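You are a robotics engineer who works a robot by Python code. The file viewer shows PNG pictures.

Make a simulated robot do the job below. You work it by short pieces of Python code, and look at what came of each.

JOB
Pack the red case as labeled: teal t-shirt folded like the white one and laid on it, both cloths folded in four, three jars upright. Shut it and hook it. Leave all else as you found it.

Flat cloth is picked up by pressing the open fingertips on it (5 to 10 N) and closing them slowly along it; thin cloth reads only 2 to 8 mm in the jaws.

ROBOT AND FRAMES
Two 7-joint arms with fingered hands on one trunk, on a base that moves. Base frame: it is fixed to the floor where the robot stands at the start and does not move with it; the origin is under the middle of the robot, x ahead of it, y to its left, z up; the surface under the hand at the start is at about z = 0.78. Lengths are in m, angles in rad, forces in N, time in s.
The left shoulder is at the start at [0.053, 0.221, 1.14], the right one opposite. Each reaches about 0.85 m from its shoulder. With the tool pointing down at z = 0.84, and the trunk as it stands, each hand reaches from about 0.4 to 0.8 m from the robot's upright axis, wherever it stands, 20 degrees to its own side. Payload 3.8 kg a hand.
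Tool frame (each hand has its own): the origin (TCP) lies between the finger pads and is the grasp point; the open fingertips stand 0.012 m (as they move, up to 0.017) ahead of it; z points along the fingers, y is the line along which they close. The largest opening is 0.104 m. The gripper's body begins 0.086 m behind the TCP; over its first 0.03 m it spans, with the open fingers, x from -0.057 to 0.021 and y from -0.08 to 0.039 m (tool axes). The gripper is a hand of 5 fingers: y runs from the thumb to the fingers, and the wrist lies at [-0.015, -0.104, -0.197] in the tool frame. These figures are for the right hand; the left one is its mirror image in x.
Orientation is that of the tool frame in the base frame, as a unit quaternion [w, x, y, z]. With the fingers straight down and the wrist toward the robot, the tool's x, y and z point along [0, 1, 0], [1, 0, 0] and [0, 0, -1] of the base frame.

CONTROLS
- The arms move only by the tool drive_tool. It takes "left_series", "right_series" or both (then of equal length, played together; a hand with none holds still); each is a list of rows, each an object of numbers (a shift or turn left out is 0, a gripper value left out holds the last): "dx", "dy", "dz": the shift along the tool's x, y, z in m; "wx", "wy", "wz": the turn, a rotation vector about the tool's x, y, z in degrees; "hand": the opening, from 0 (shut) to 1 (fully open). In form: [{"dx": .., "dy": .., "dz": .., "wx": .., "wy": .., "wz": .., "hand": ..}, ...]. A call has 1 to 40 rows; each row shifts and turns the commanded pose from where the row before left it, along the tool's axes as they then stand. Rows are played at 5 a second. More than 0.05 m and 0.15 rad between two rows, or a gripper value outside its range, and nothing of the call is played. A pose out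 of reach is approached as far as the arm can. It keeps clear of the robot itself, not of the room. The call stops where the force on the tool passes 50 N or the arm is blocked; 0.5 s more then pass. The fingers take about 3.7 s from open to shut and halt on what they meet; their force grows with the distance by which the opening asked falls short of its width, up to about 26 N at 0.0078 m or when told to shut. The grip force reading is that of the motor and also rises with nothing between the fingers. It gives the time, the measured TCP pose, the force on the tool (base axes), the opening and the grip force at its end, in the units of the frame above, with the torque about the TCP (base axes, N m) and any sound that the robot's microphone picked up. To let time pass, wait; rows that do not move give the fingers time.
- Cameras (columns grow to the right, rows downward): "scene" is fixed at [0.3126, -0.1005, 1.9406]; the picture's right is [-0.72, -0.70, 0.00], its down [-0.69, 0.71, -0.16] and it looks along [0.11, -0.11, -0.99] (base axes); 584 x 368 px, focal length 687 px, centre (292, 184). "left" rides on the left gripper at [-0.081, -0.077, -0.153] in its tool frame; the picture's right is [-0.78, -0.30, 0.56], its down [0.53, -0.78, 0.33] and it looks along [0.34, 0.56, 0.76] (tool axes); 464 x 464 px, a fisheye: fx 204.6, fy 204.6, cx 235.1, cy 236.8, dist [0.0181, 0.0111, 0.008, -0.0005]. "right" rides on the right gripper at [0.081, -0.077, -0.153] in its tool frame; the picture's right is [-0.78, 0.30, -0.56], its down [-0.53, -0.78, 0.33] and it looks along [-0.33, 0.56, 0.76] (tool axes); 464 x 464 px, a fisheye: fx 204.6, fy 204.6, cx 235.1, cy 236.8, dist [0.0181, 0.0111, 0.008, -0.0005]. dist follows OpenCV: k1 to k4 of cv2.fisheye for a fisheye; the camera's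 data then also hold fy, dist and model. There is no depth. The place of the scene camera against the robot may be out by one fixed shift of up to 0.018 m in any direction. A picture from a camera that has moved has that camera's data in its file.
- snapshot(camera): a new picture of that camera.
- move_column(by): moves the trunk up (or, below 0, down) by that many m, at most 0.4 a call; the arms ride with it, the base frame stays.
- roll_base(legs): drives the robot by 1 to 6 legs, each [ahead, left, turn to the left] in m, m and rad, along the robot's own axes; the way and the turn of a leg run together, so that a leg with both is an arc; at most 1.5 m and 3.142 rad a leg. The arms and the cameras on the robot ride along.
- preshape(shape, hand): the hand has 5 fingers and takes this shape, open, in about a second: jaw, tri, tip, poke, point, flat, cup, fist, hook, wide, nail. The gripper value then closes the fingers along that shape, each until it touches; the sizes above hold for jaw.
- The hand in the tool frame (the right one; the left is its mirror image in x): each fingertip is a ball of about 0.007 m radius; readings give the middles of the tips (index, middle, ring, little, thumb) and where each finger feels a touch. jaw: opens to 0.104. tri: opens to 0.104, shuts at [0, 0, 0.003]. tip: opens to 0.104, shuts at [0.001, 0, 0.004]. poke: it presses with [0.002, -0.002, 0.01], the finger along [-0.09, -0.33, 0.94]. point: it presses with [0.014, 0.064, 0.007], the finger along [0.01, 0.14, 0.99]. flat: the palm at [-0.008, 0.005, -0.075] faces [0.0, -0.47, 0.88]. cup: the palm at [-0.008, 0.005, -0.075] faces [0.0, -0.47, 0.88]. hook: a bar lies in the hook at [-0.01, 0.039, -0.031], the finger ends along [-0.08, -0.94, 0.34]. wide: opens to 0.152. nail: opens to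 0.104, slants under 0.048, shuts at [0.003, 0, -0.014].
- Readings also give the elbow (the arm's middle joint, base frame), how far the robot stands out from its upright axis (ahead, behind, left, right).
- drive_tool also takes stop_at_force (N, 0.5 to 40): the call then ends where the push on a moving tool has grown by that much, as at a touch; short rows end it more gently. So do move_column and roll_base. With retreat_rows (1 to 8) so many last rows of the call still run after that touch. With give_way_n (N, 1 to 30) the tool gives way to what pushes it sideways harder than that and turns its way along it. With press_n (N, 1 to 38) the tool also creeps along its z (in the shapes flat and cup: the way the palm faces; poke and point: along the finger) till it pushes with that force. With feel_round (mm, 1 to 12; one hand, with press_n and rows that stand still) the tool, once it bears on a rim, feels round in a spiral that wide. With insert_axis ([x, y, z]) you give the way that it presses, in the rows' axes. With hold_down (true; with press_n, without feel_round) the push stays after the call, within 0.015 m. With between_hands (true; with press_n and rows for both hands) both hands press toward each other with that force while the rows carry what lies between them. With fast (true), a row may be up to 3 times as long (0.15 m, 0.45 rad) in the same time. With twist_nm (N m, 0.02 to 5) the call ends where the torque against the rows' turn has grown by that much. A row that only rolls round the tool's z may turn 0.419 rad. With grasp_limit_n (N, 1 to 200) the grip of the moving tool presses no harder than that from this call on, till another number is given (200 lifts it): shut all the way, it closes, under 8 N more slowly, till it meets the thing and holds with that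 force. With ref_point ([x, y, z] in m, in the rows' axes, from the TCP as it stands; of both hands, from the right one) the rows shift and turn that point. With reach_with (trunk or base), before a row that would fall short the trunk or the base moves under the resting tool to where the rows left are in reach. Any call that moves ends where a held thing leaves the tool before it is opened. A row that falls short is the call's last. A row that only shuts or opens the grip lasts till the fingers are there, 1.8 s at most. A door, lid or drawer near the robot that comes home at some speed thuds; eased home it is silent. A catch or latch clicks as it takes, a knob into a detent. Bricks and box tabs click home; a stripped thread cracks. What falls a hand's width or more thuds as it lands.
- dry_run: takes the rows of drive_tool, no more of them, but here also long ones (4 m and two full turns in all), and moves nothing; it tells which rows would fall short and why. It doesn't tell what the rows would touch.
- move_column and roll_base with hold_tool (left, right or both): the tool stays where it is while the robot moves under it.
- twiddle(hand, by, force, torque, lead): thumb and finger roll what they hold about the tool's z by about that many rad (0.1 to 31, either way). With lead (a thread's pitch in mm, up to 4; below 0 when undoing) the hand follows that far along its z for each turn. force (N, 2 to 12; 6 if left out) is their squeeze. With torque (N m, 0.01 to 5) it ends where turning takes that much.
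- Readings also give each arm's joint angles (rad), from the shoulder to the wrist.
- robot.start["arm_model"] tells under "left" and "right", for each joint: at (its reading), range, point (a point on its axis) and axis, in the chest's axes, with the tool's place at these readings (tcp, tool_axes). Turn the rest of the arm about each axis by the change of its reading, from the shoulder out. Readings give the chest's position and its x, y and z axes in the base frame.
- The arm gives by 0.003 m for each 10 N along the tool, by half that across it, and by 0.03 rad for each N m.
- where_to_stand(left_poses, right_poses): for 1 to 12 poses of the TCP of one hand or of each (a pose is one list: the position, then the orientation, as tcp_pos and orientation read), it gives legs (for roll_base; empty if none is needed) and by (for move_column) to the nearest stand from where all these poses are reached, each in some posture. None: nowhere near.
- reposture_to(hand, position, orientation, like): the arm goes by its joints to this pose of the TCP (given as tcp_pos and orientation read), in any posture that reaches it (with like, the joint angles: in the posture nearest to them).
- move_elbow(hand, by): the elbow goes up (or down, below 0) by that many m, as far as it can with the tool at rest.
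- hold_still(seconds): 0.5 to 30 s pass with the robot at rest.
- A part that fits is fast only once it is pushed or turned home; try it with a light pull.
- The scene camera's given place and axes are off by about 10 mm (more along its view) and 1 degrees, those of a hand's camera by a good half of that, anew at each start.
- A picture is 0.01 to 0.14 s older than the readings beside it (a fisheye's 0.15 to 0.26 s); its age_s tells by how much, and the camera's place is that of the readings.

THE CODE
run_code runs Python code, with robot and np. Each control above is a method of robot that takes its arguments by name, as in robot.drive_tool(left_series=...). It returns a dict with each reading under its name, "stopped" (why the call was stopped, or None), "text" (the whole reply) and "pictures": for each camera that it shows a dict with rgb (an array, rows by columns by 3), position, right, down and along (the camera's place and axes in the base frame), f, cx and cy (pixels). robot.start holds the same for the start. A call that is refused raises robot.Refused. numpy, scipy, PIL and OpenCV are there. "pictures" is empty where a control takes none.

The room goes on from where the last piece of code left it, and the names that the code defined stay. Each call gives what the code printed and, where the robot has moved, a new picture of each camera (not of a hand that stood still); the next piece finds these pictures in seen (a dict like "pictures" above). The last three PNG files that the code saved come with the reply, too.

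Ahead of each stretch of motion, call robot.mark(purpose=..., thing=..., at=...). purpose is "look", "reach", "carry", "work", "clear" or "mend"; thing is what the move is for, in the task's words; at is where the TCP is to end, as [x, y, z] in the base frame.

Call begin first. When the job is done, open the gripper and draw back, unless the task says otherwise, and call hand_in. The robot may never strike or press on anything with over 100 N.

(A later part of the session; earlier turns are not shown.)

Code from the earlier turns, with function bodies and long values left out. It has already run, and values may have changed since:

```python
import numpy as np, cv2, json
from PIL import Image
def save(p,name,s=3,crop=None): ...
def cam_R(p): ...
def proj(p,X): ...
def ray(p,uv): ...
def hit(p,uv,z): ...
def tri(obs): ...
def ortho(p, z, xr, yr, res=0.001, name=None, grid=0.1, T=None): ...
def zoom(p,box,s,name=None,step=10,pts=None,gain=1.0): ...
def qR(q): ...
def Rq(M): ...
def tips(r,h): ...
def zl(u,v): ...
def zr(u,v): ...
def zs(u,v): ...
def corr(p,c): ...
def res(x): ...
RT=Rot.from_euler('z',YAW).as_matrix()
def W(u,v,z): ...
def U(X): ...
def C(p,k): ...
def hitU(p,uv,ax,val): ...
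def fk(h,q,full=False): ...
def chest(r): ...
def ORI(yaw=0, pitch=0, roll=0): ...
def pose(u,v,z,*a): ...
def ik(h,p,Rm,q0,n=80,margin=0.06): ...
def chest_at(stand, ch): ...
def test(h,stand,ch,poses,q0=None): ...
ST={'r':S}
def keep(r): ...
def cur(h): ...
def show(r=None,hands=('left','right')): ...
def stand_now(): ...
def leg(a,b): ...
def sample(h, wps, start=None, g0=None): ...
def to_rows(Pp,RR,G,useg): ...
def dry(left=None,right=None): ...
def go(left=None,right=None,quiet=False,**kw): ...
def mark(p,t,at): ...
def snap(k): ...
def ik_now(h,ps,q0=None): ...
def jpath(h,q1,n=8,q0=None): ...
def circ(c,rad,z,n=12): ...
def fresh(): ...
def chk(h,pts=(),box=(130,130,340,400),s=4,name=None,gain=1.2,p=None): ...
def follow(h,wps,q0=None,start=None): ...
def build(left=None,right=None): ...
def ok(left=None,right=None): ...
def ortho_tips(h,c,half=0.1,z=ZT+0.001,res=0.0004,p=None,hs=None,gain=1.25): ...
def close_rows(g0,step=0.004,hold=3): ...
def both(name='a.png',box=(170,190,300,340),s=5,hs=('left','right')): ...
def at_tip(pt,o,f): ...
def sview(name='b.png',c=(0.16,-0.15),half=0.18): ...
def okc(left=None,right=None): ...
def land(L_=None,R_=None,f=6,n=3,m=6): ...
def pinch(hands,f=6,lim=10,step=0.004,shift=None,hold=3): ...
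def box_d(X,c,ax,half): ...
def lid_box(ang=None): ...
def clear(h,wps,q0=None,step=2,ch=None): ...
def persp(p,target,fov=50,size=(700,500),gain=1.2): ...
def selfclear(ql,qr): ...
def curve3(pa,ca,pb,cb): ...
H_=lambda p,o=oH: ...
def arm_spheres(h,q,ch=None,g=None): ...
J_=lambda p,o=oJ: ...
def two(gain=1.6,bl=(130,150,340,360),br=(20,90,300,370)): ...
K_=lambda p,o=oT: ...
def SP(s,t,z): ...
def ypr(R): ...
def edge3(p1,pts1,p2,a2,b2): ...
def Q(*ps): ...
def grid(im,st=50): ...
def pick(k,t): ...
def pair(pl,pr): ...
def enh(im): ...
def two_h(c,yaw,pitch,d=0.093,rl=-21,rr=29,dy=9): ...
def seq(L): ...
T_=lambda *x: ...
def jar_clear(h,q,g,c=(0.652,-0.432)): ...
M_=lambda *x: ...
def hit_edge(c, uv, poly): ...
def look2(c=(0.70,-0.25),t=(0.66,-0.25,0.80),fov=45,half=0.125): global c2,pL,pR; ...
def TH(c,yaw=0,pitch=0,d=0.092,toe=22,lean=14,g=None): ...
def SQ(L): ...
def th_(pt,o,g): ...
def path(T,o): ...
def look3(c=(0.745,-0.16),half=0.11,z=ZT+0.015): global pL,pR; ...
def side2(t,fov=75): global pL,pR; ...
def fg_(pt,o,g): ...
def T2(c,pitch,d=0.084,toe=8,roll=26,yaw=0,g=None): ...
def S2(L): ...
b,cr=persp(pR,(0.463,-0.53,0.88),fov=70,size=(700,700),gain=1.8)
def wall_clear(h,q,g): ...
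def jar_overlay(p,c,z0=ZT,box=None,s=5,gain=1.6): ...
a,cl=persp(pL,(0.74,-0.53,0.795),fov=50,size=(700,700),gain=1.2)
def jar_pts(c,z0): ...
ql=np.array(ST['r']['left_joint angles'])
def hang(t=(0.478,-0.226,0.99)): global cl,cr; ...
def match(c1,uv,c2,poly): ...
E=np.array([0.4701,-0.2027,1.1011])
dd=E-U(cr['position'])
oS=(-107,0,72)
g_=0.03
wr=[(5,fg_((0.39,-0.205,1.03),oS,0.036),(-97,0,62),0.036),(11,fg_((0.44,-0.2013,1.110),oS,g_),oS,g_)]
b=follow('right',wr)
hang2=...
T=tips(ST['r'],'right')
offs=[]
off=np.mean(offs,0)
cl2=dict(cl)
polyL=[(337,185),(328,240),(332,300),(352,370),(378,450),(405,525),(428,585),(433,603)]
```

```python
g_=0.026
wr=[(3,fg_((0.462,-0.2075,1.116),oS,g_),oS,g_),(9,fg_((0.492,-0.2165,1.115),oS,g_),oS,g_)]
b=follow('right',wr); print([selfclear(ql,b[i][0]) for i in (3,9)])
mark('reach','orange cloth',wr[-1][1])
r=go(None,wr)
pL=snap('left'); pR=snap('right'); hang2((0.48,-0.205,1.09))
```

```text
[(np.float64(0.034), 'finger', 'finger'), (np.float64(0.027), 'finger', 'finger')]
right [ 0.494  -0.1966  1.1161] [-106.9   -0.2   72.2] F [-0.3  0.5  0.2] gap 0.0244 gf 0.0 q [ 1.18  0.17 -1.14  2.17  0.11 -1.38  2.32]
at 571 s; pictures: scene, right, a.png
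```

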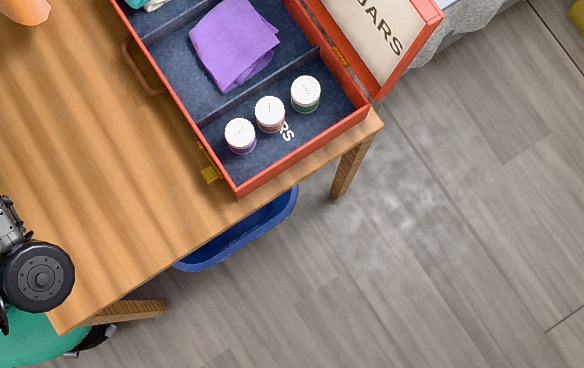

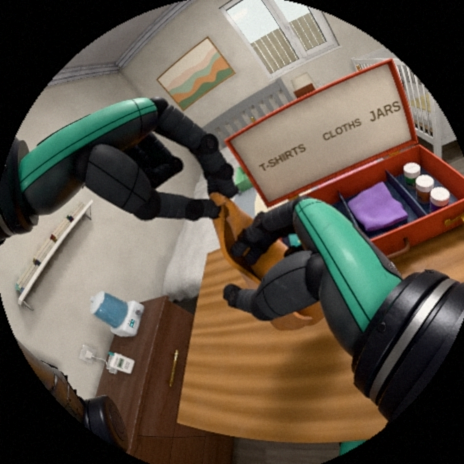

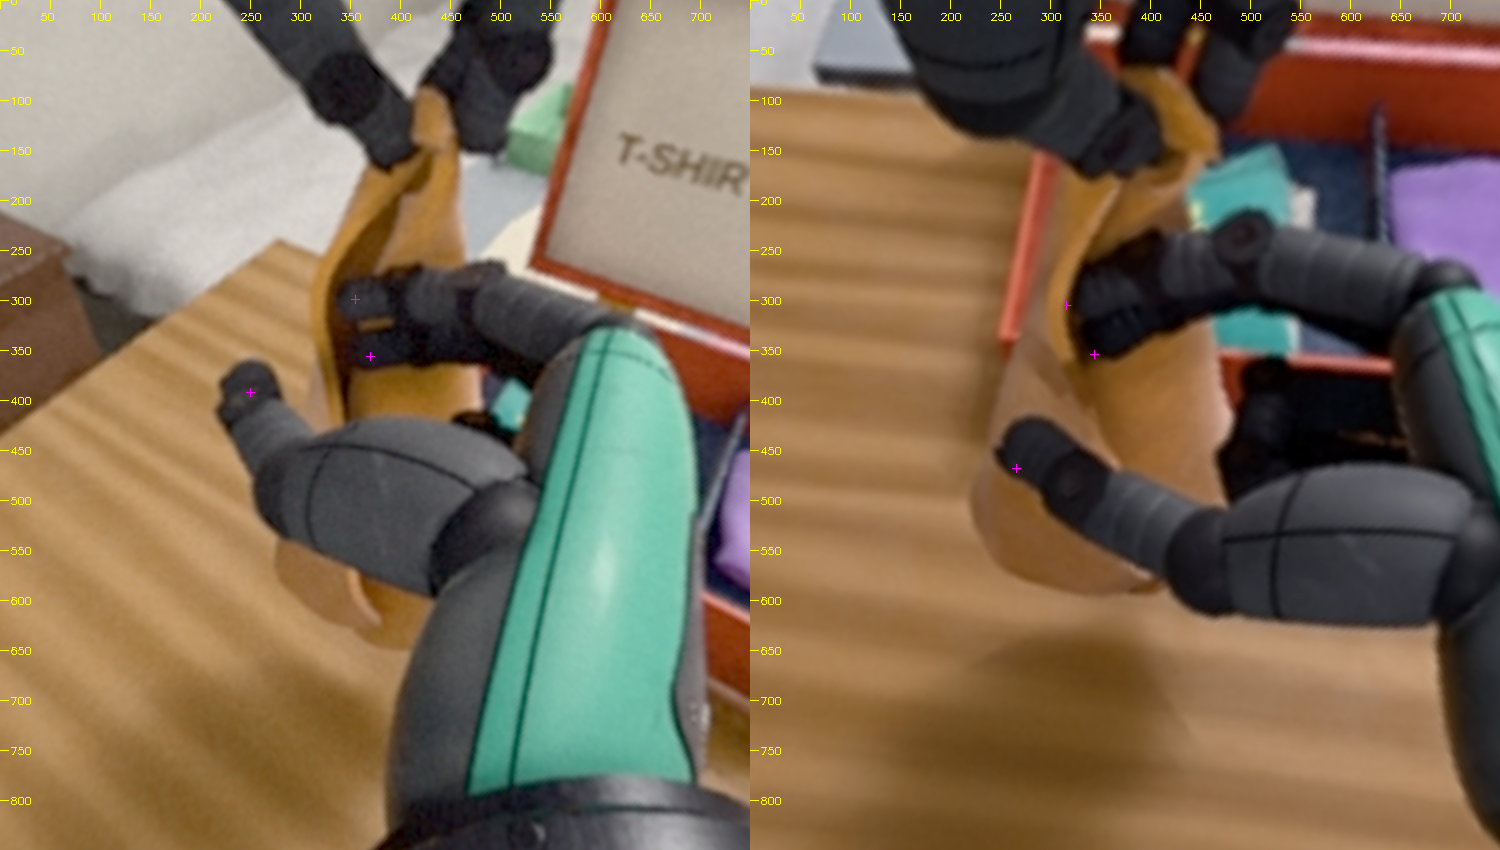

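```python
wr=[(9,fg_((0.490,-0.208,1.055),oS,g_),oS,g_)]
mark('reach','orange cloth',wr[-1][1])
r=go(None,wr)
pL=snap('left'); pR=snap('right'); hang2((0.48,-0.205,1.04),60,40)
```

```text
right [ 0.4935 -0.1878  1.0555] [-106.8    0.3   72.1] F [0.1 0.2 0.4] gap 0.0244 gf 0.1 q [ 1.08  0.24 -1.26  2.18 -0.04 -1.3   2.39]
at 573 s; pictures: scene, right, a.png
```

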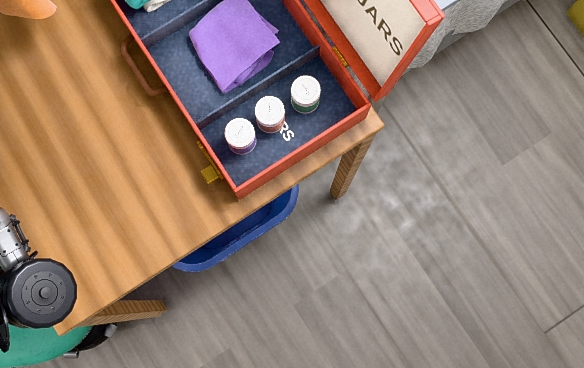

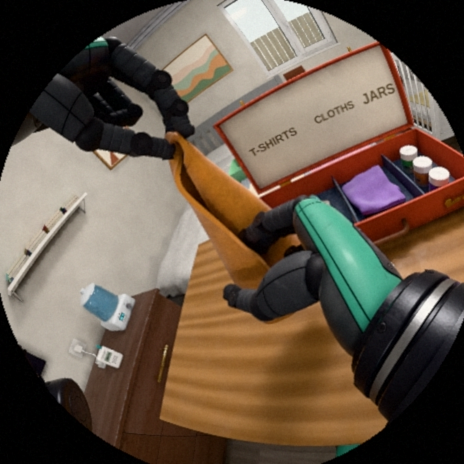

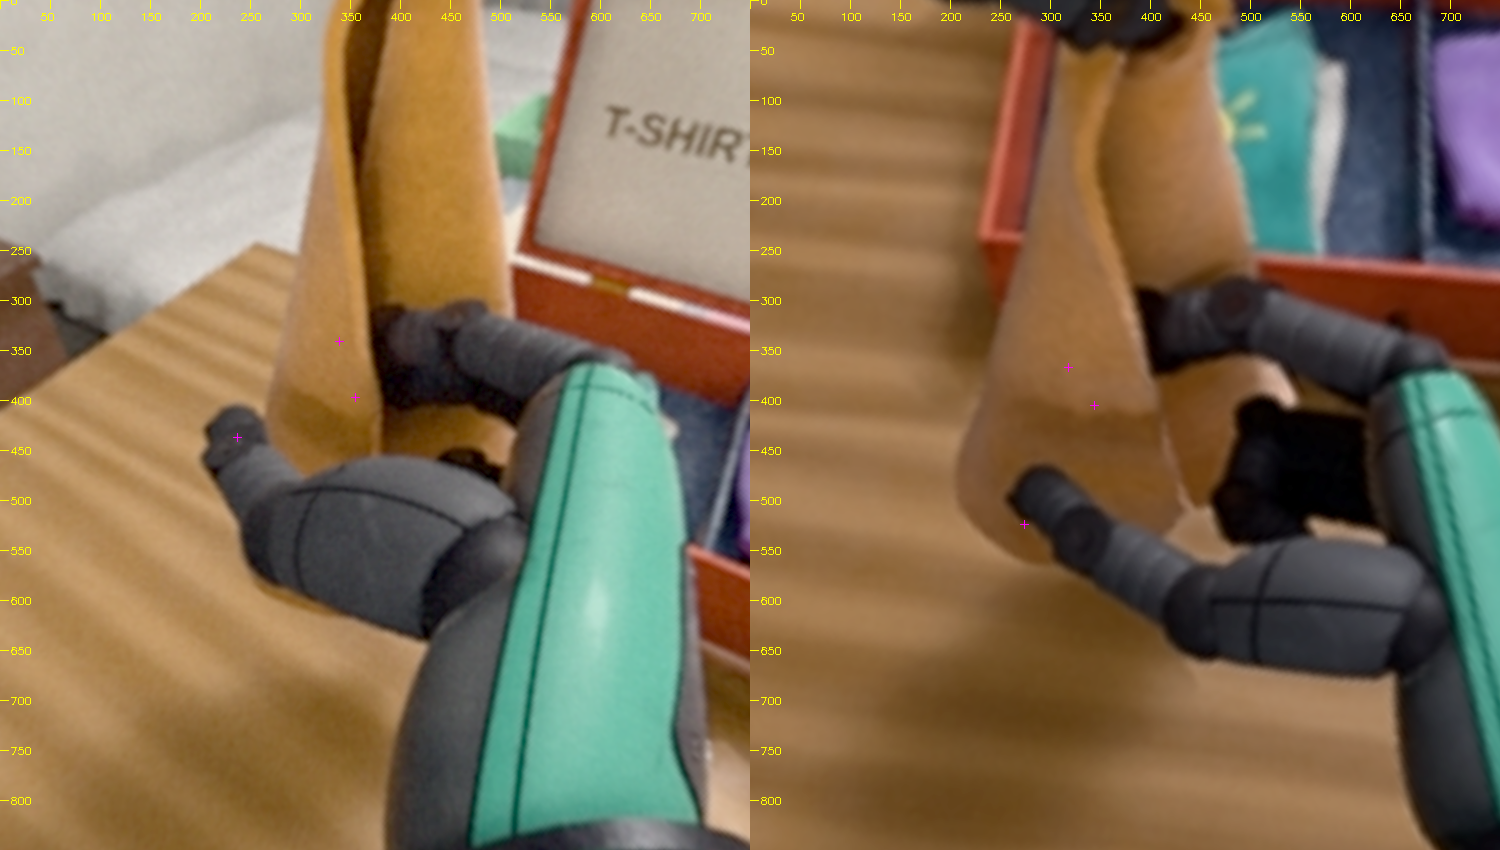

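```python
wr=[(10,fg_((0.480,-0.193,0.99),oS,g_),oS,g_)]
mark('reach','orange cloth',wr[-1][1])
r=go(None,wr)
pL=snap('left'); pR=snap('right'); hang2((0.47,-0.19,0.98),55,32); print([U(x).round(4) for x in tips(ST['r'],'right')[[0,1,4]]])
```

```text
right [ 0.482  -0.1728  0.9909] [-107.2   -0.1   71.7] F [0.2 0.9 0.4] gap 0.0244 gf 0.0 q [ 0.96  0.32 -1.37  2.2  -0.22 -1.22  2.47]
[array([ 0.4838, -0.1947,  0.9984]), array([ 0.4769, -0.1924,  0.981 ]), array([ 0.4903, -0.1532,  0.9903])]
at 576 s; pictures: scene, right, a.png
```

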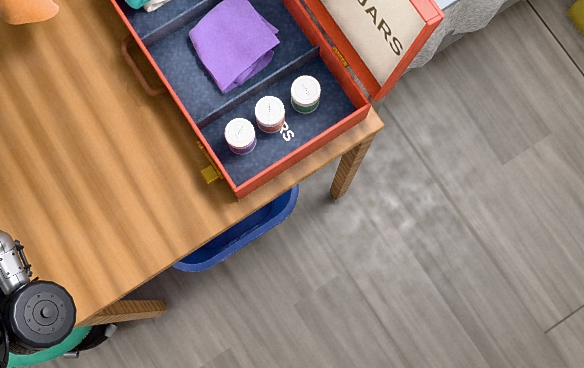

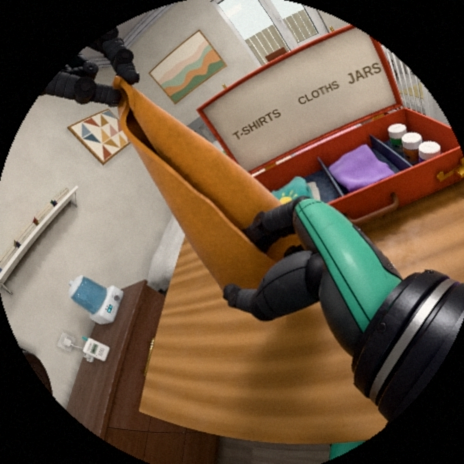

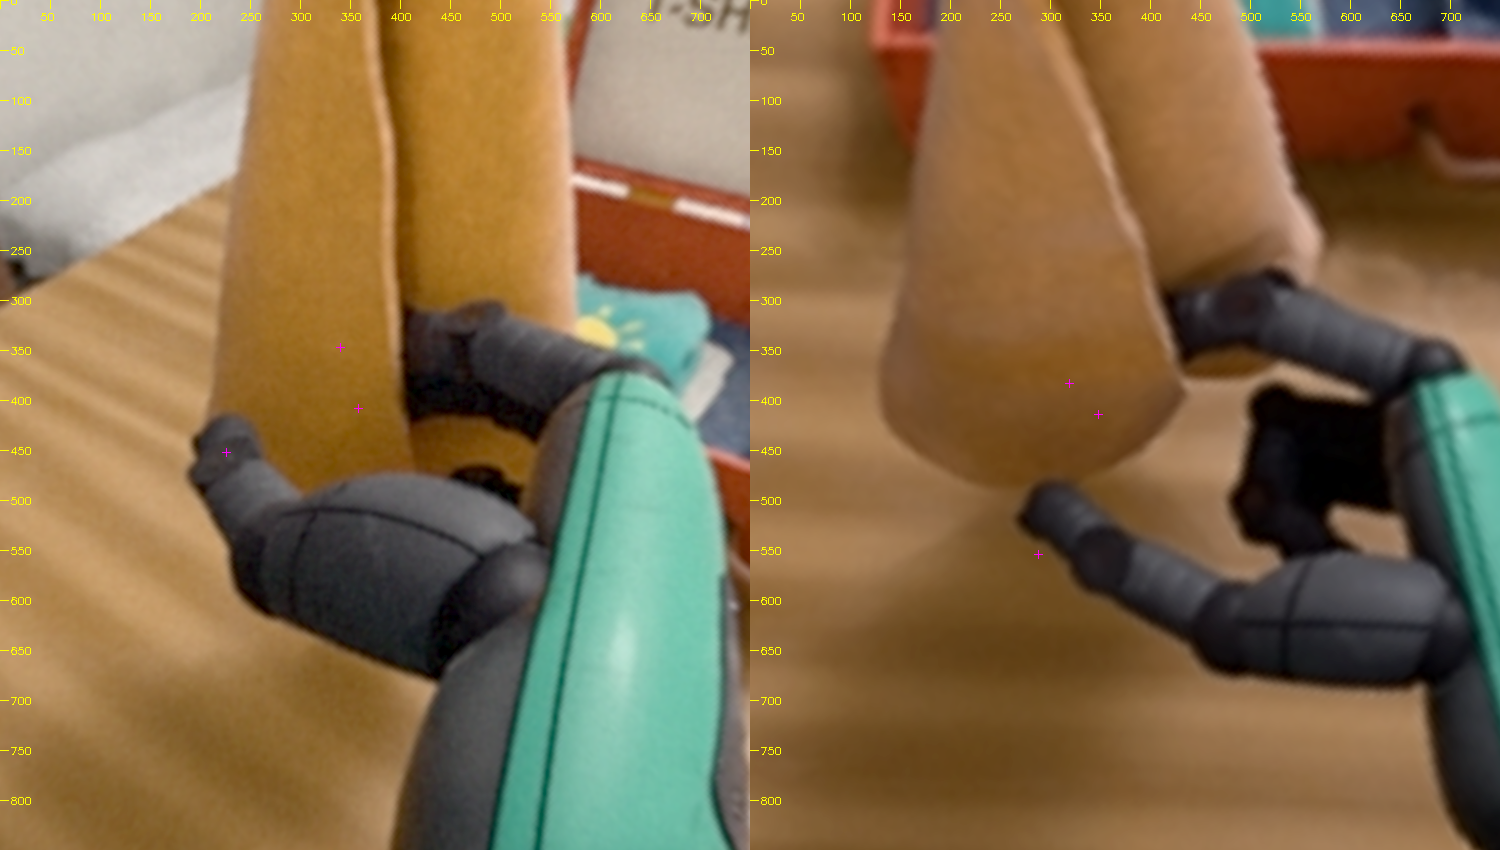

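```python
T=tips(ST['r'],'right'); X=T[4]; d=ray(cl,(300,508)); o=cl['position']; off=X-(o+d*((X-o)@d)); print(off@RT)
cl2=dict(cl); cl2['position']=cl['position']+off
print(edge3(cl2,[(437,392),(420,330),(392,250)],cr,(398,300),(412,468)).round(4))
for z in (0.95,0.96,0.97): print(z,hitU(cl2,(437,392),2,z).round(4),proj(cr,W(*hitU(cl2,(437,392),2,z))).round(0))
```

```text
[ 0.0026  0.011  -0.0025]
[[ 0.4569 -0.186   0.9845]
 [ 0.4625 -0.1884  1.0212]
 [ 0.4694 -0.1938  1.0524]]
0.95 [ 0.4554 -0.1979  0.95  ] [429. 499.]
0.96 [ 0.4559 -0.1944  0.96  ] [424. 483.]
0.97 [ 0.4563 -0.191   0.97  ] [419. 466.]
at 576 s; pictures: none, as the robot has not moved
```

```python
mark('reach','orange cloth',(0.475,-0.177,0.976))
r=go(None,[(4,(0.476,-0.174,0.976),oS,0.024),(9,(0.475,-0.177,0.976),oS,0.003),(10,None,None,0.0),(12,None,None,0.0)],grasp_limit_n=8)
pL=snap('left'); pR=snap('right'); hang2((0.47,-0.19,0.98),55,32); print(r['right_fingertips'])
```

```text
right [ 0.4754 -0.1767  0.9765] [-107.2   -0.    72.2] F [0.5 0.4 0.7] gap 0.0064 gf 8.0 q [ 0.94  0.36 -1.39  2.19 -0.26 -1.17  2.51]
[[0.0081, 0.0076, 0.0044], [-0.0089, 0.0082, 0.0028], [-0.0253, -0.0061, -0.0636], [-0.0372, -0.0062, -0.0702], [-0.0003, -0.0088, 0.0014]]
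at 580 s; pictures: scene, right, a.png
```

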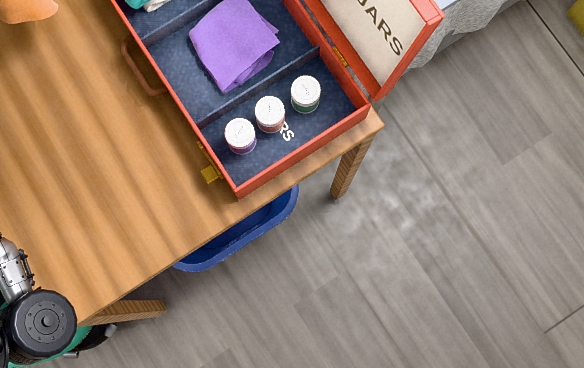

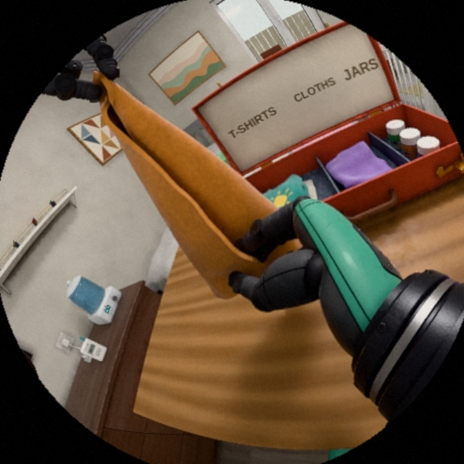

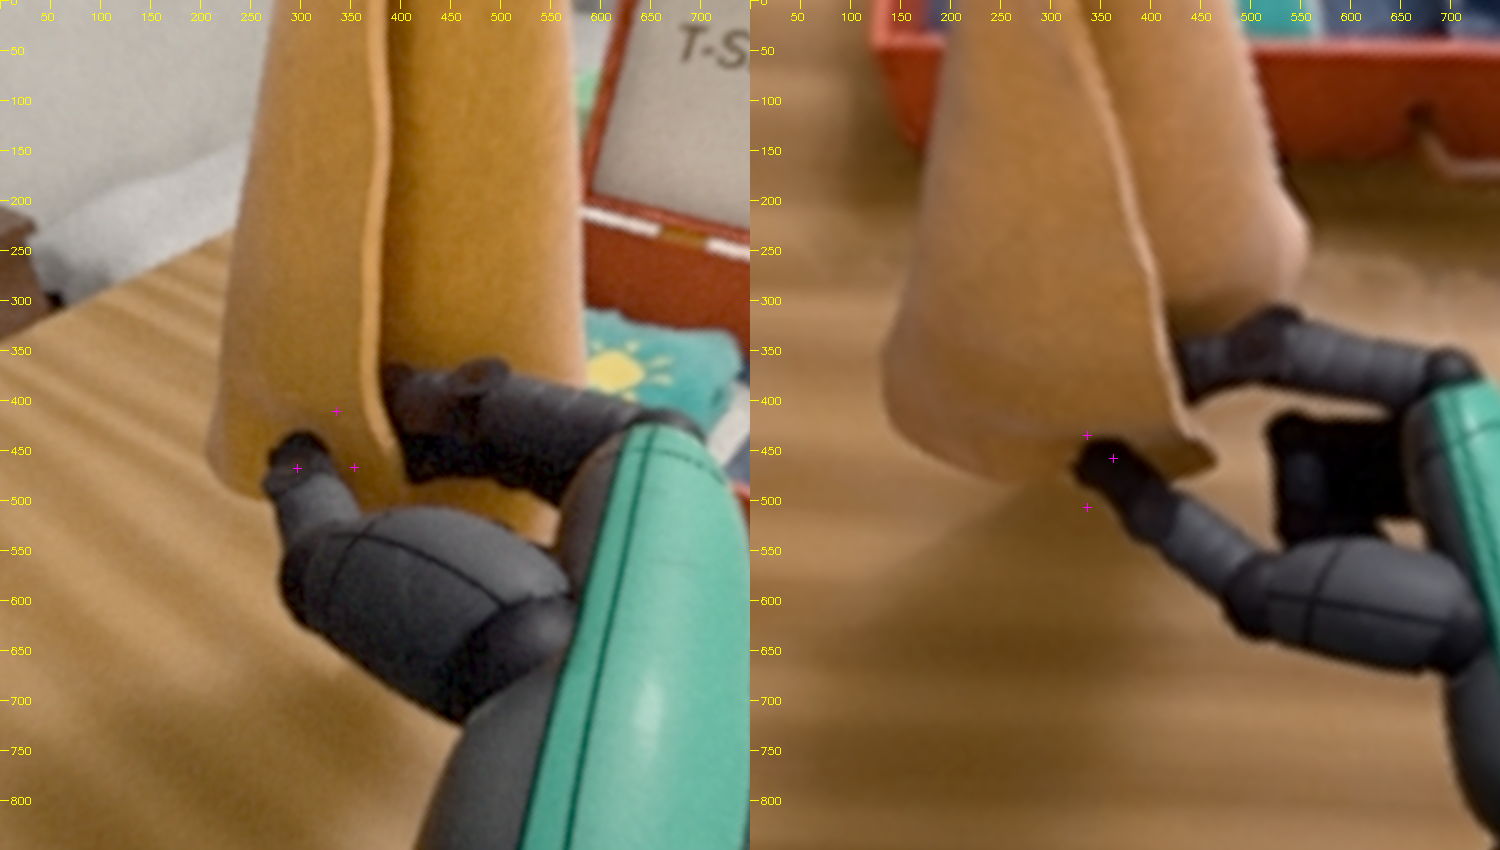

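```python
def pair(mid,dirv,d):
    dirv=np.array(dirv,float); dirv/=np.linalg.norm(dirv); mid=np.array(mid); return tuple(mid-dirv*d/2),tuple(mid+dirv*d/2)
K=[(5,(0.44,-0.19,1.095),(-0.38,0.2,-0.90),0.203,(-119,12,-4),(-103,0,58)),(10,(0.39,-0.175,1.10),(-0.70,0.12,-0.70),0.202,(-117,8,-9),(-96,0,42)),(15,(0.335,-0.155,1.08),(-0.93,0.05,-0.36),0.202,(-114,4,-14),(-86,0,25)),(21,(0.29,-0.14,1.045),(-1,0,0),0.202,(-110,0,-18),(-76,0,8))]
wl=[(k[0],pair(*k[1:4])[0],k[4]) for k in K]; wr=[(k[0],pair(*k[1:4])[1],k[5]) for k in K]
a=follow('left',wl); b=follow('right',wr); PL=sample('left',wl)[0]; PR=sample('right',wr)[0]
for i in range(0,22,3): print(i,a[i][0].round(2),round(a[i][1],3),b[i][0].round(2),round(b[i][1],3),selfclear(a[i][0],b[i][0]),round(np.linalg.norm(PL[i]-PR[i]),4))
print(max(np.linalg.norm(x-y) for x,y in zip(PL,PR)),ok(wl,wr))
```

```text
0 [ 1.3   0.95 -0.37  2.14  1.38 -1.61  0.41] 0.0 [ 0.94  0.36 -1.39  2.19 -0.26 -1.17  2.51] 0.0 (np.float64(0.165), 'finger', 'finger') 0.2088
3 [ 1.32  0.95 -0.37  2.12  1.41 -1.64  0.44] 0.0 [ 1.02  0.48 -1.33  2.32 -0.03 -1.23  2.38] 0.0 (np.float64(0.163), 'finger', 'finger') 0.2031
6 [ 1.34  0.94 -0.36  2.12  1.46 -1.68  0.48] 0.0 [ 1.15  0.65 -1.23  2.44  0.33 -1.28  2.2 ] 0.0 (np.float64(0.166), 'finger', 'finger') 0.2031
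9 [ 1.32  0.94 -0.36  2.15  1.49 -1.7   0.57] 0.0 [ 1.27  0.81 -1.12  2.49  0.67 -1.29  1.99] 0.003 (np.float64(0.161), 'cam', 'cam') 0.2011
12 [ 1.27  0.95 -0.37  2.22  1.5  -1.68  0.67] 0.0 [ 1.36  0.96 -1.04  2.49  0.98 -1.3   1.74] 0.01 (np.float64(0.155), 'cam', 'cam') 0.2023
15 [ 1.16  0.96 -0.38  2.32  1.48 -1.63  0.78] 0.0 [ 1.43  1.07 -0.98  2.49  1.21 -1.35  1.47] 0.004 (np.float64(0.139), 'cam', 'cam') 0.202
18 [ 1.06  0.97 -0.43  2.42  1.39 -1.57  0.9 ] 0.0 [ 1.49  1.12 -0.97  2.49  1.31 -1.43  1.24] 0.001 (np.float64(0.117), 'cam', 'cam') 0.2007
21 [ 1.    0.96 -0.48  2.46  1.31 -1.54  0.97] 0.0 [ 1.52  1.13 -0.97  2.49  1.34 -1.48  1.12] 0.001 (np.float64(0.105), 'cam', 'cam') 0.202
0.20876558624447658 True
at 580 s; pictures: scene
```

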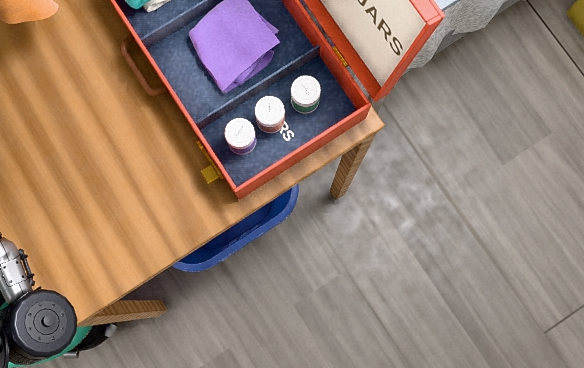

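```python
K=[(5,(0.44,-0.205,1.095),(-0.38,0.2,-0.90),0.203,(-119,12,-4),(-103,-2,58)),(10,(0.39,-0.205,1.10),(-0.70,0.12,-0.70),0.202,(-117,6,-9),(-96,-4,42)),(15,(0.335,-0.19,1.08),(-0.93,0.05,-0.36),0.202,(-114,0,-14),(-86,-4,25)),(21,(0.28,-0.175,1.04),(-1,0,0),0.202,(-110,-4,-18),(-76,-4,8))]
wl=[(k[0],pair(*k[1:4])[0],k[4]) for k in K]; wr=[(k[0],pair(*k[1:4])[1],k[5]) for k in K]
a=follow('left',wl); b=follow('right',wr); print(max(x[0][3] for x in a),max(x[0][3] for x in b))
mark('work','orange cloth',wr[-1][1])
r=go(wl,wr)
side2((0.28,-0.175,0.94),75)
```

```text
2.2890265521691124 2.3894671975807675
left [ 0.3806 -0.1748  1.04  ] [-110.2   -3.9  -18.1] F [-0.9  0.8 -1.1] gap 0.0081 gf 7.9 q [ 1.09  0.84 -0.6   2.29  1.28 -1.59  0.92]
right [ 0.1792 -0.1763  1.0404] [-76.   -4.1   8. ] F [ 2.2  0.6 -0.3] gap 0.0067 gf 7.8 q [ 1.51  1.08 -1.    2.33  1.36 -1.49  1.01]
at 585 s; pictures: scene, right, left, a.png
```

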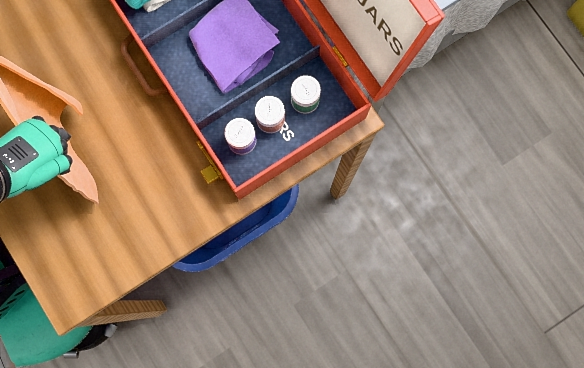

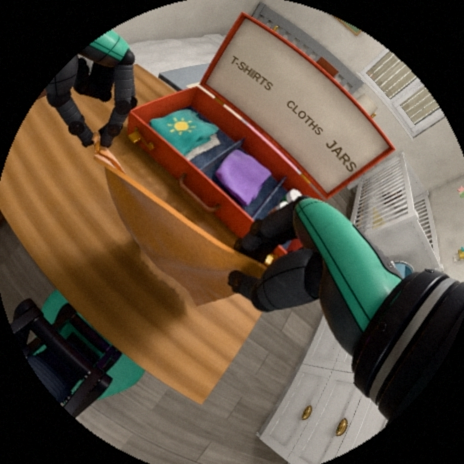

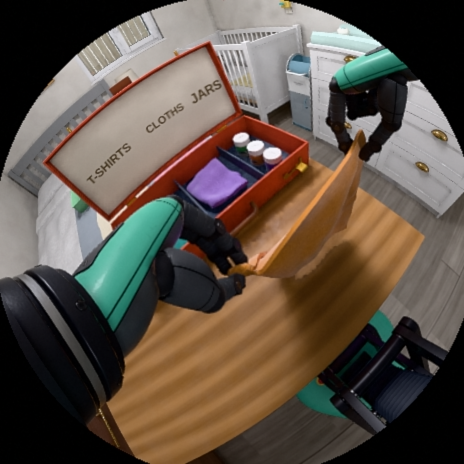

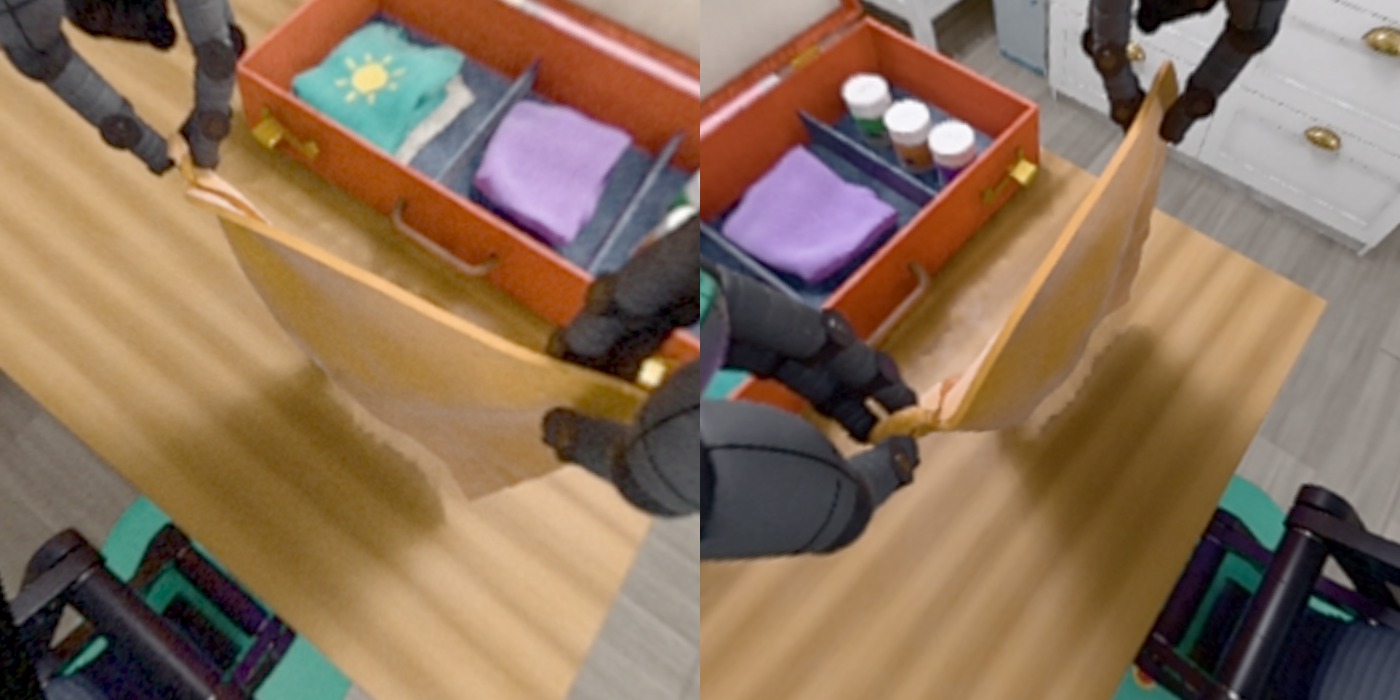

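```python
pS=snap('scene')
a=zoom(pS,(0,30,130,230),4.5,None,20,None,1.0)
b,cl=persp(pL,(0.35,-0.175,0.99),fov=40,size=(700,900),gain=1.3)
c,cr=persp(pR,(0.35,-0.175,0.98),fov=35,size=(600,900),gain=1.6)
Image.fromarray(np.hstack([a,grid(b),grid(c)])).save('a.png')
print(U(pS['position']))
for uv in [(82,110),(98,203),(0,57),(60,117)]: print(uv,[hitU(pS,uv,2,z).round(3).tolist() for z in (0.82,0.90,1.03)])
```

```text
[-0.163  -0.3519  1.9275]
(82, 110) [[0.292, -0.228, 0.82], [0.259, -0.237, 0.9], [0.206, -0.252, 1.03]]
(98, 203) [[0.143, -0.171, 0.82], [0.121, -0.184, 0.9], [0.085, -0.205, 1.03]]
(0, 57) [[0.448, -0.159, 0.82], [0.404, -0.173, 0.9], [0.332, -0.196, 1.03]]
(60, 117) [[0.302, -0.191, 0.82], [0.268, -0.203, 0.9], [0.214, -0.222, 1.03]]
at 587 s; pictures: a.png
```

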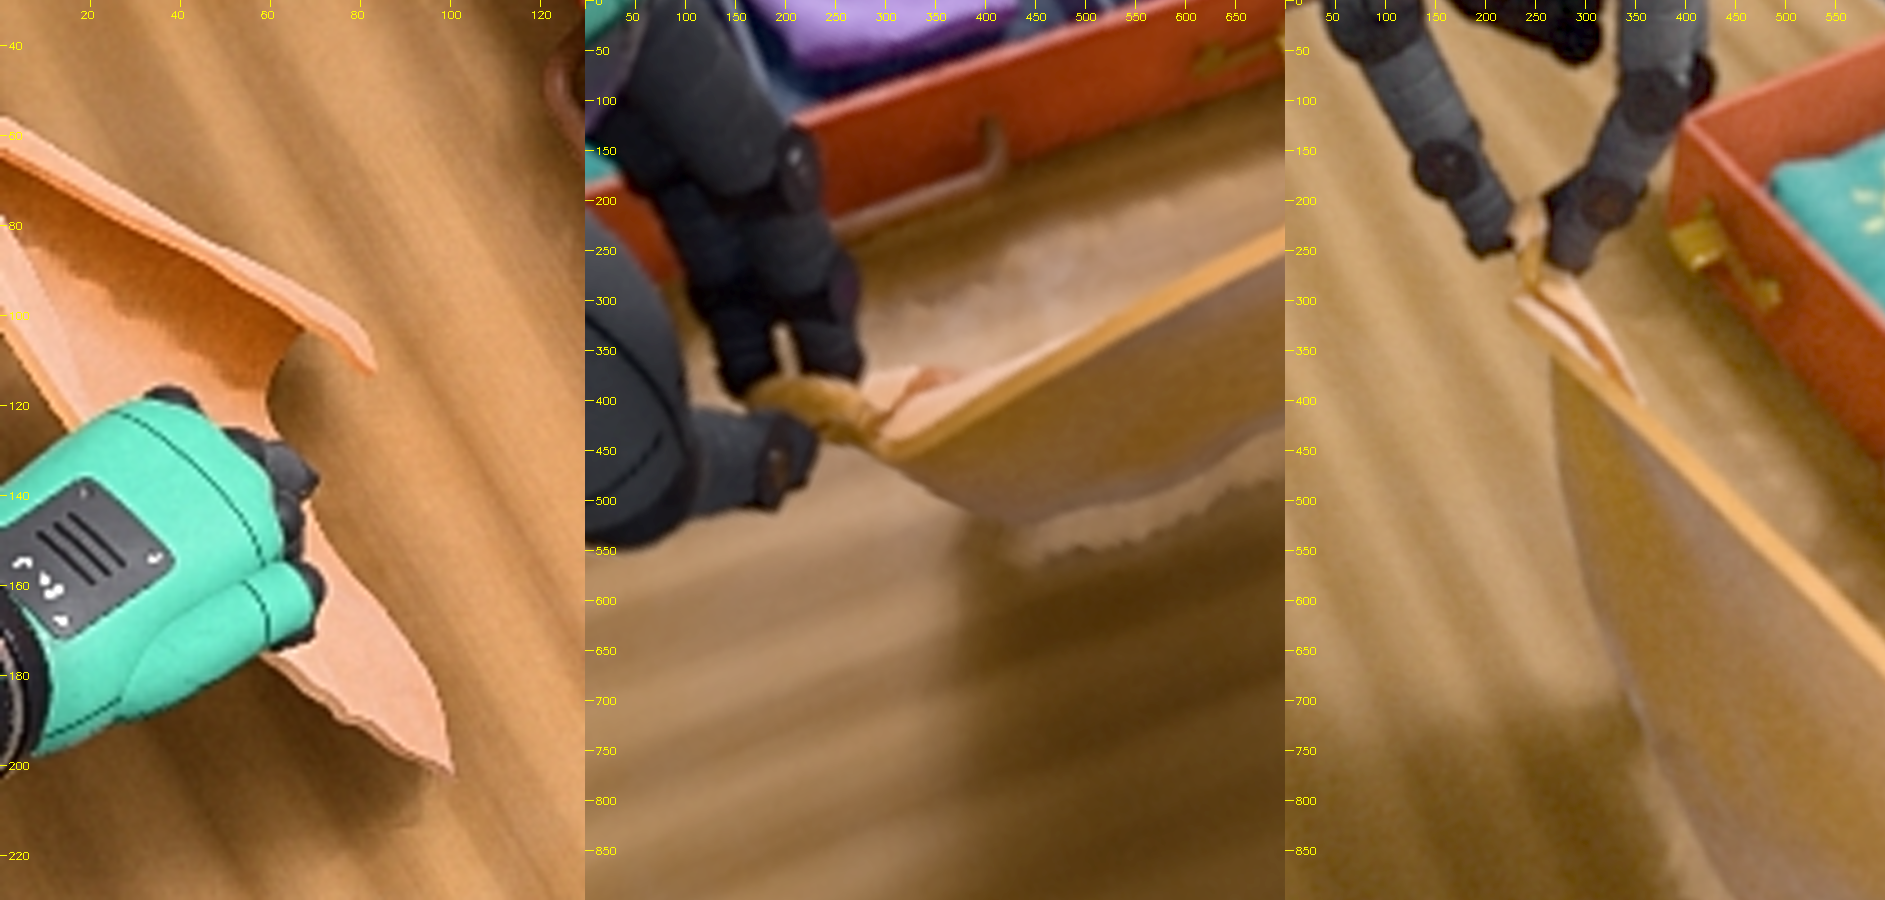

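```python
wl=[(3,(0.376,-0.177,1.04),(-102,-6,-15)),(12,(0.374,-0.182,1.04),(-42,-14,-4))]
wr=[(3,(0.181,-0.177,1.04),(-74,-4,10)),(12,(0.182,-0.178,1.04),(-68,-4,14))]
a=follow('left',wl); b=follow('right',wr)
for i in range(0,13,3): print(i,a[i][0].round(2),round(a[i][1],3),b[i][0].round(2),selfclear(a[i][0],b[i][0]))
print(ok(wl,wr))
```

```text
0 [ 1.1   0.84 -0.6   2.29  1.28 -1.59  0.92] 0.0 [ 1.51  1.08 -1.    2.33  1.36 -1.49  1.01] (np.float64(0.097), 'cam', 'cam')
3 [ 1.18  0.78 -0.68  2.29  1.2  -1.71  1.09] 0.0 [ 1.49  1.1  -0.99  2.32  1.39 -1.44  0.97] (np.float64(0.078), 'cam', 'cam')
6 [ 1.29  0.68 -0.78  2.27  1.1  -1.95  1.46] 0.0 [ 1.47  1.11 -0.98  2.3   1.43 -1.4   0.91] (np.float64(0.063), 'cam', 'cam')
9 [ 1.68  0.67 -1.18  2.15  1.31 -1.99  2.01] 0.001 [ 1.45  1.13 -0.97  2.29  1.47 -1.36  0.85] (np.float64(0.077), 'cam', 'cam')
12 [ 1.86  0.63 -1.36  2.07  1.45 -1.99  2.24] 0.0 [ 1.45  1.13 -0.96  2.28  1.48 -1.35  0.83] (np.float64(0.089), 'wrist', 'cam')
stretched 1.08 rows 13
True
at 587 s; pictures: scene
```

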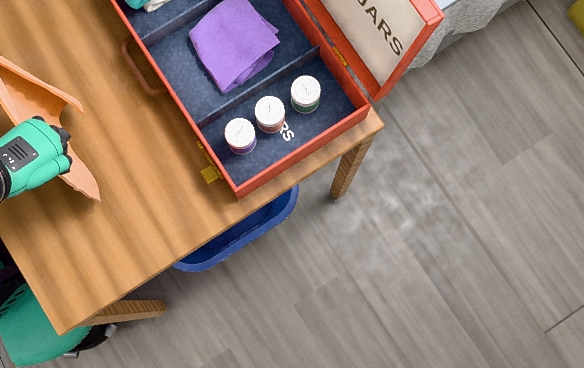

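```python
show()
for oE in [(-42,-14,-4),(-42,-4,-16),(-42,4,-20),(-42,-8,-25)]:
    wl=[(3,(0.376,-0.177,1.04),(-102,-4,-18)),(12,(0.374,-0.184,1.035),oE)]
    wr=[(3,(0.181,-0.177,1.04),(-74,-4,10)),(12,(0.182,-0.180,1.035),(-68,-4,14))]
    a=follow('left',wl); b=follow('right',wr)
    print(oE,a[-1][0].round(2),round(a[-1][1],3),min(selfclear(x[0],y[0]) for x,y in zip(a,b)))
```

```text
left [ 0.3806 -0.1748  1.04  ] [-110.2   -3.9  -18.1] F [-0.9  0.8 -1.1] gap 0.0081 gf 7.9 q [ 1.09  0.84 -0.6   2.29  1.28 -1.59  0.92]
right [ 0.1792 -0.1763  1.0404] [-76.   -4.1   8. ] F [ 2.2  0.6 -0.3] gap 0.0067 gf 7.8 q [ 1.51  1.08 -1.    2.33  1.36 -1.49  1.01]
(-42, -14, -4) [ 1.84  0.63 -1.35  2.07  1.44 -1.99  2.24] 0.0 (np.float64(0.066), 'cam', 'cam')
(-42, -4, -16) [ 1.83  0.66 -1.38  2.27  1.21 -1.99  2.41] 0.0 (np.float64(0.059), 'cam', 'cam')
(-42, 4, -20) [ 1.92  0.64 -1.51  2.34  1.12 -1.99  2.5 ] 0.0 (np.float64(0.043), 'cam', 'cam')
(-42, -8, -25) [ 1.59  0.73 -1.17  2.37  1.06 -1.99  2.42] 0.001 (np.float64(0.078), 'cam', 'cam')
at 587 s; pictures: none, as the robot has not moved
```

```python
wl=[(3,(0.377,-0.177,1.037),(-102,-4,-15)),(13,(0.375,-0.184,1.02),(-44,-4,4))]
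wr=[(3,(0.181,-0.177,1.037),(-74,-4,10)),(13,(0.182,-0.180,1.02),(-68,-4,16))]
a=follow('left',wl); b=follow('right',wr); print(a[-1][0].round(2),min(selfclear(x[0],y[0]) for x,y in zip(a,b)))
if min(selfclear(x[0],y[0])[0] for x,y in zip(a,b))>0.025 and ok(wl,wr):
    mark('work','orange cloth',wl[-1][1])
    r=go(wl,wr)
    pS=snap('scene'); pL=snap('left'); pR=snap('right')
    a=zoom(pS,(0,10,130,230),4,None,20,None,1.0)
    b,cl=persp(pL,(0.31,-0.18,0.92),fov=65,size=(700,880),gain=1.3)
    c,cr=persp(pR,(0.31,-0.18,0.92),fov=55,size=(600,880),gain=1.6)
    Image.fromarray(np.hstack([a,grid(b),grid(c)])).save('a.png')
```

```text
[ 2.02  0.51 -1.6   2.03  1.45 -1.99  2.22] (np.float64(0.042), 'cam', 'cam')
left [ 0.3756 -0.184   1.0203] [-43.8  -3.9   4.2] F [ 0.5  0.4 -0.6] gap 0.0076 gf 8.1 q [ 2.    0.51 -1.58  2.03  1.44 -2.01  2.22]
right [ 0.182  -0.1803  1.0203] [-67.8  -3.9  15.5] F [0.9 0.6 0.3] gap 0.0067 gf 7.9 q [ 1.39  1.16 -0.98  2.29  1.46 -1.28  0.81]
at 590 s; pictures: scene, right, left, a.png
```

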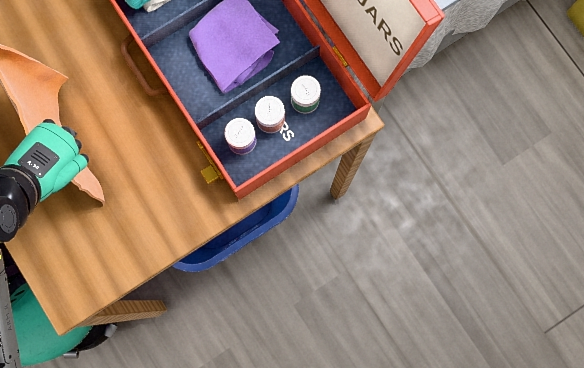

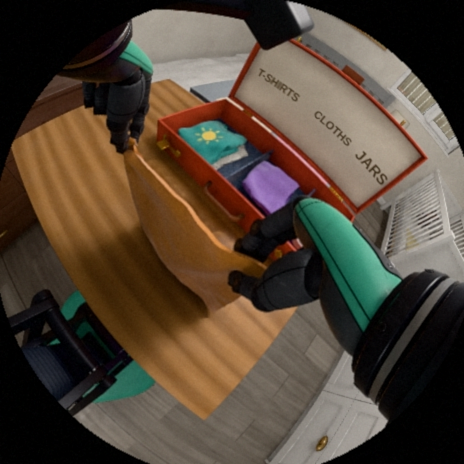

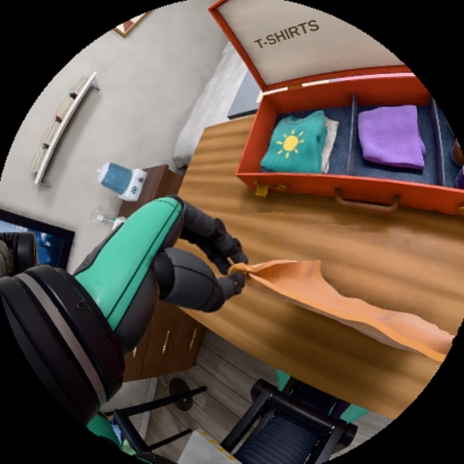

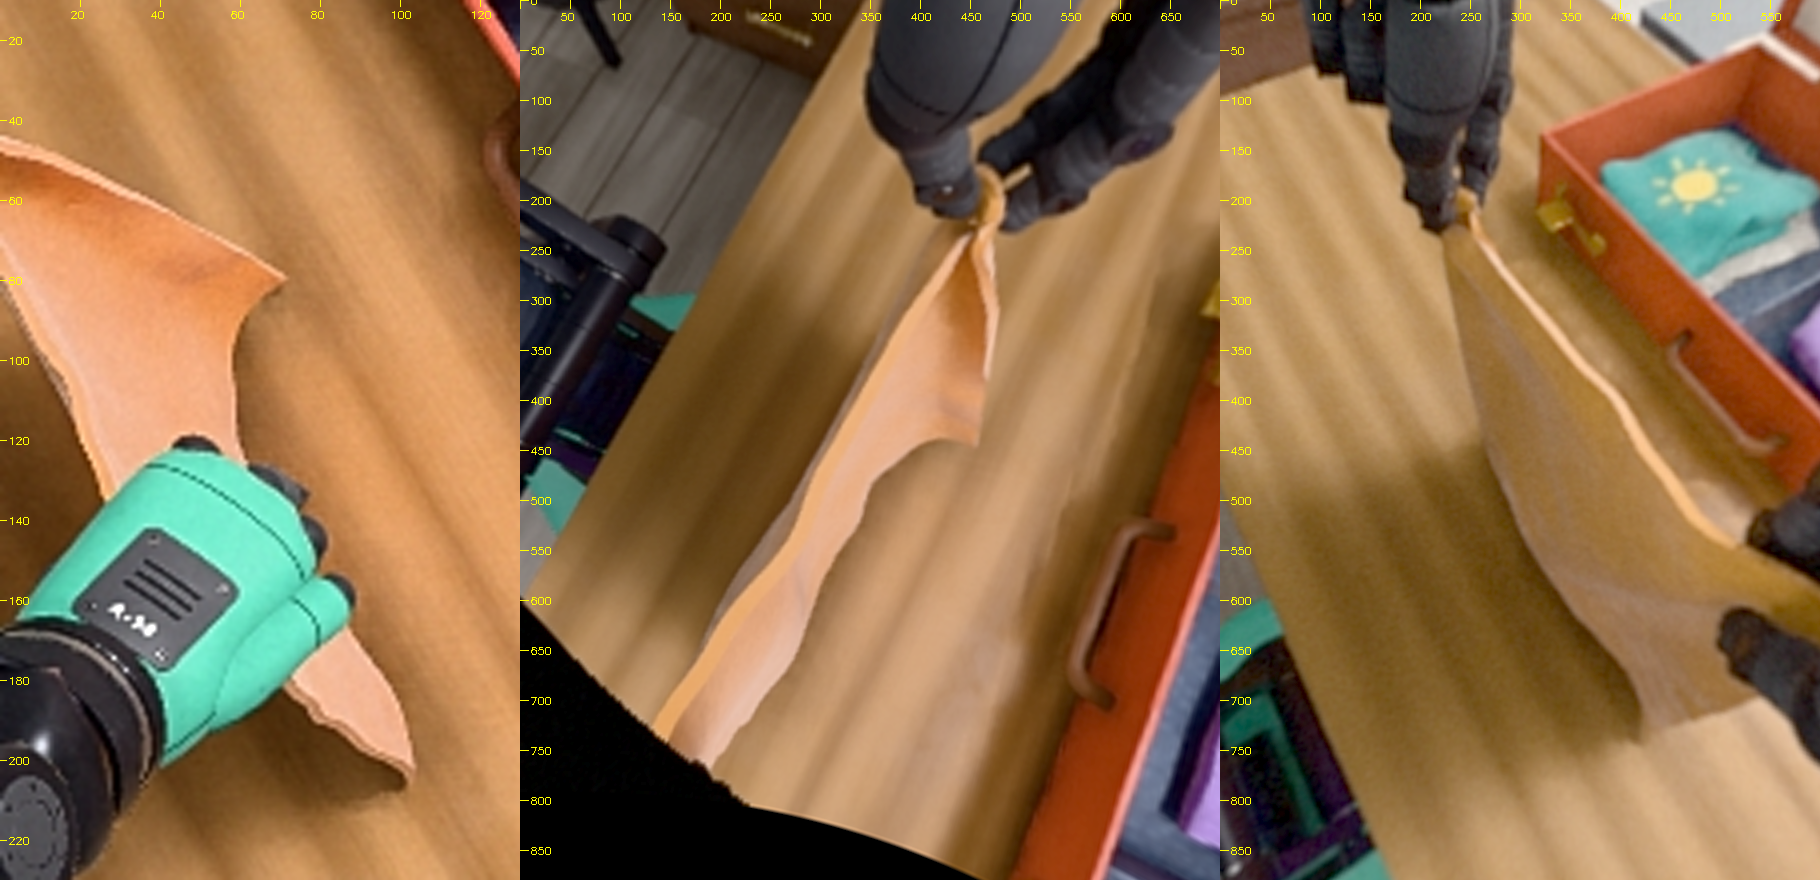

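```python
for nm,us,ul,ur in [('+u corner',(71.5,79),(458,443),None),('-u corner',(103,204),None,(422,742))]:
    obs=[(pS,us)]+([(cl,ul)] if ul else [])+([(cr,ur)] if ur else [])
    X,e=tri(obs); print(nm,U(X).round(4),e,hitU(pS,us,2,0.782).round(3))
for uv in [(71.5,79),(62,88),(58,100),(59,120),(74,188),(85,196),(103,204)]: print(hitU(pS,uv,2,0.783).round(3))
for uv in [(458,443),(420,438),(385,455),(350,485),(340,525),(300,580),(280,650),(230,725),(190,765)]: print('L',hitU(cl,uv,2,0.783).round(3))
```

```text
+u corner [ 0.3645 -0.2379  0.7866] [[0.1, -0.5], [-1.2, 0.5]] [ 0.366 -0.237  0.782]
-u corner [ 0.1476 -0.1689  0.777 ] [[-0.2, 0.7], [0.4, -1.9]] [ 0.147 -0.171  0.782]
[ 0.365 -0.237  0.783]
[ 0.36  -0.215  0.783]
[ 0.346 -0.198  0.783]
[ 0.314 -0.182  0.783]
[ 0.197 -0.144  0.783]
[ 0.175 -0.152  0.783]
[ 0.147 -0.171  0.783]
L [ 0.366 -0.239  0.783]
L [ 0.358 -0.213  0.783]
L [ 0.336 -0.195  0.783]
L [ 0.306 -0.182  0.783]
L [ 0.278 -0.188  0.783]
L [ 0.232 -0.179  0.783]
L [ 0.186 -0.187  0.783]
L [ 0.131 -0.179  0.783]
L [ 0.099 -0.167  0.783]
at 590 s; pictures: none, as the robot has not moved
```

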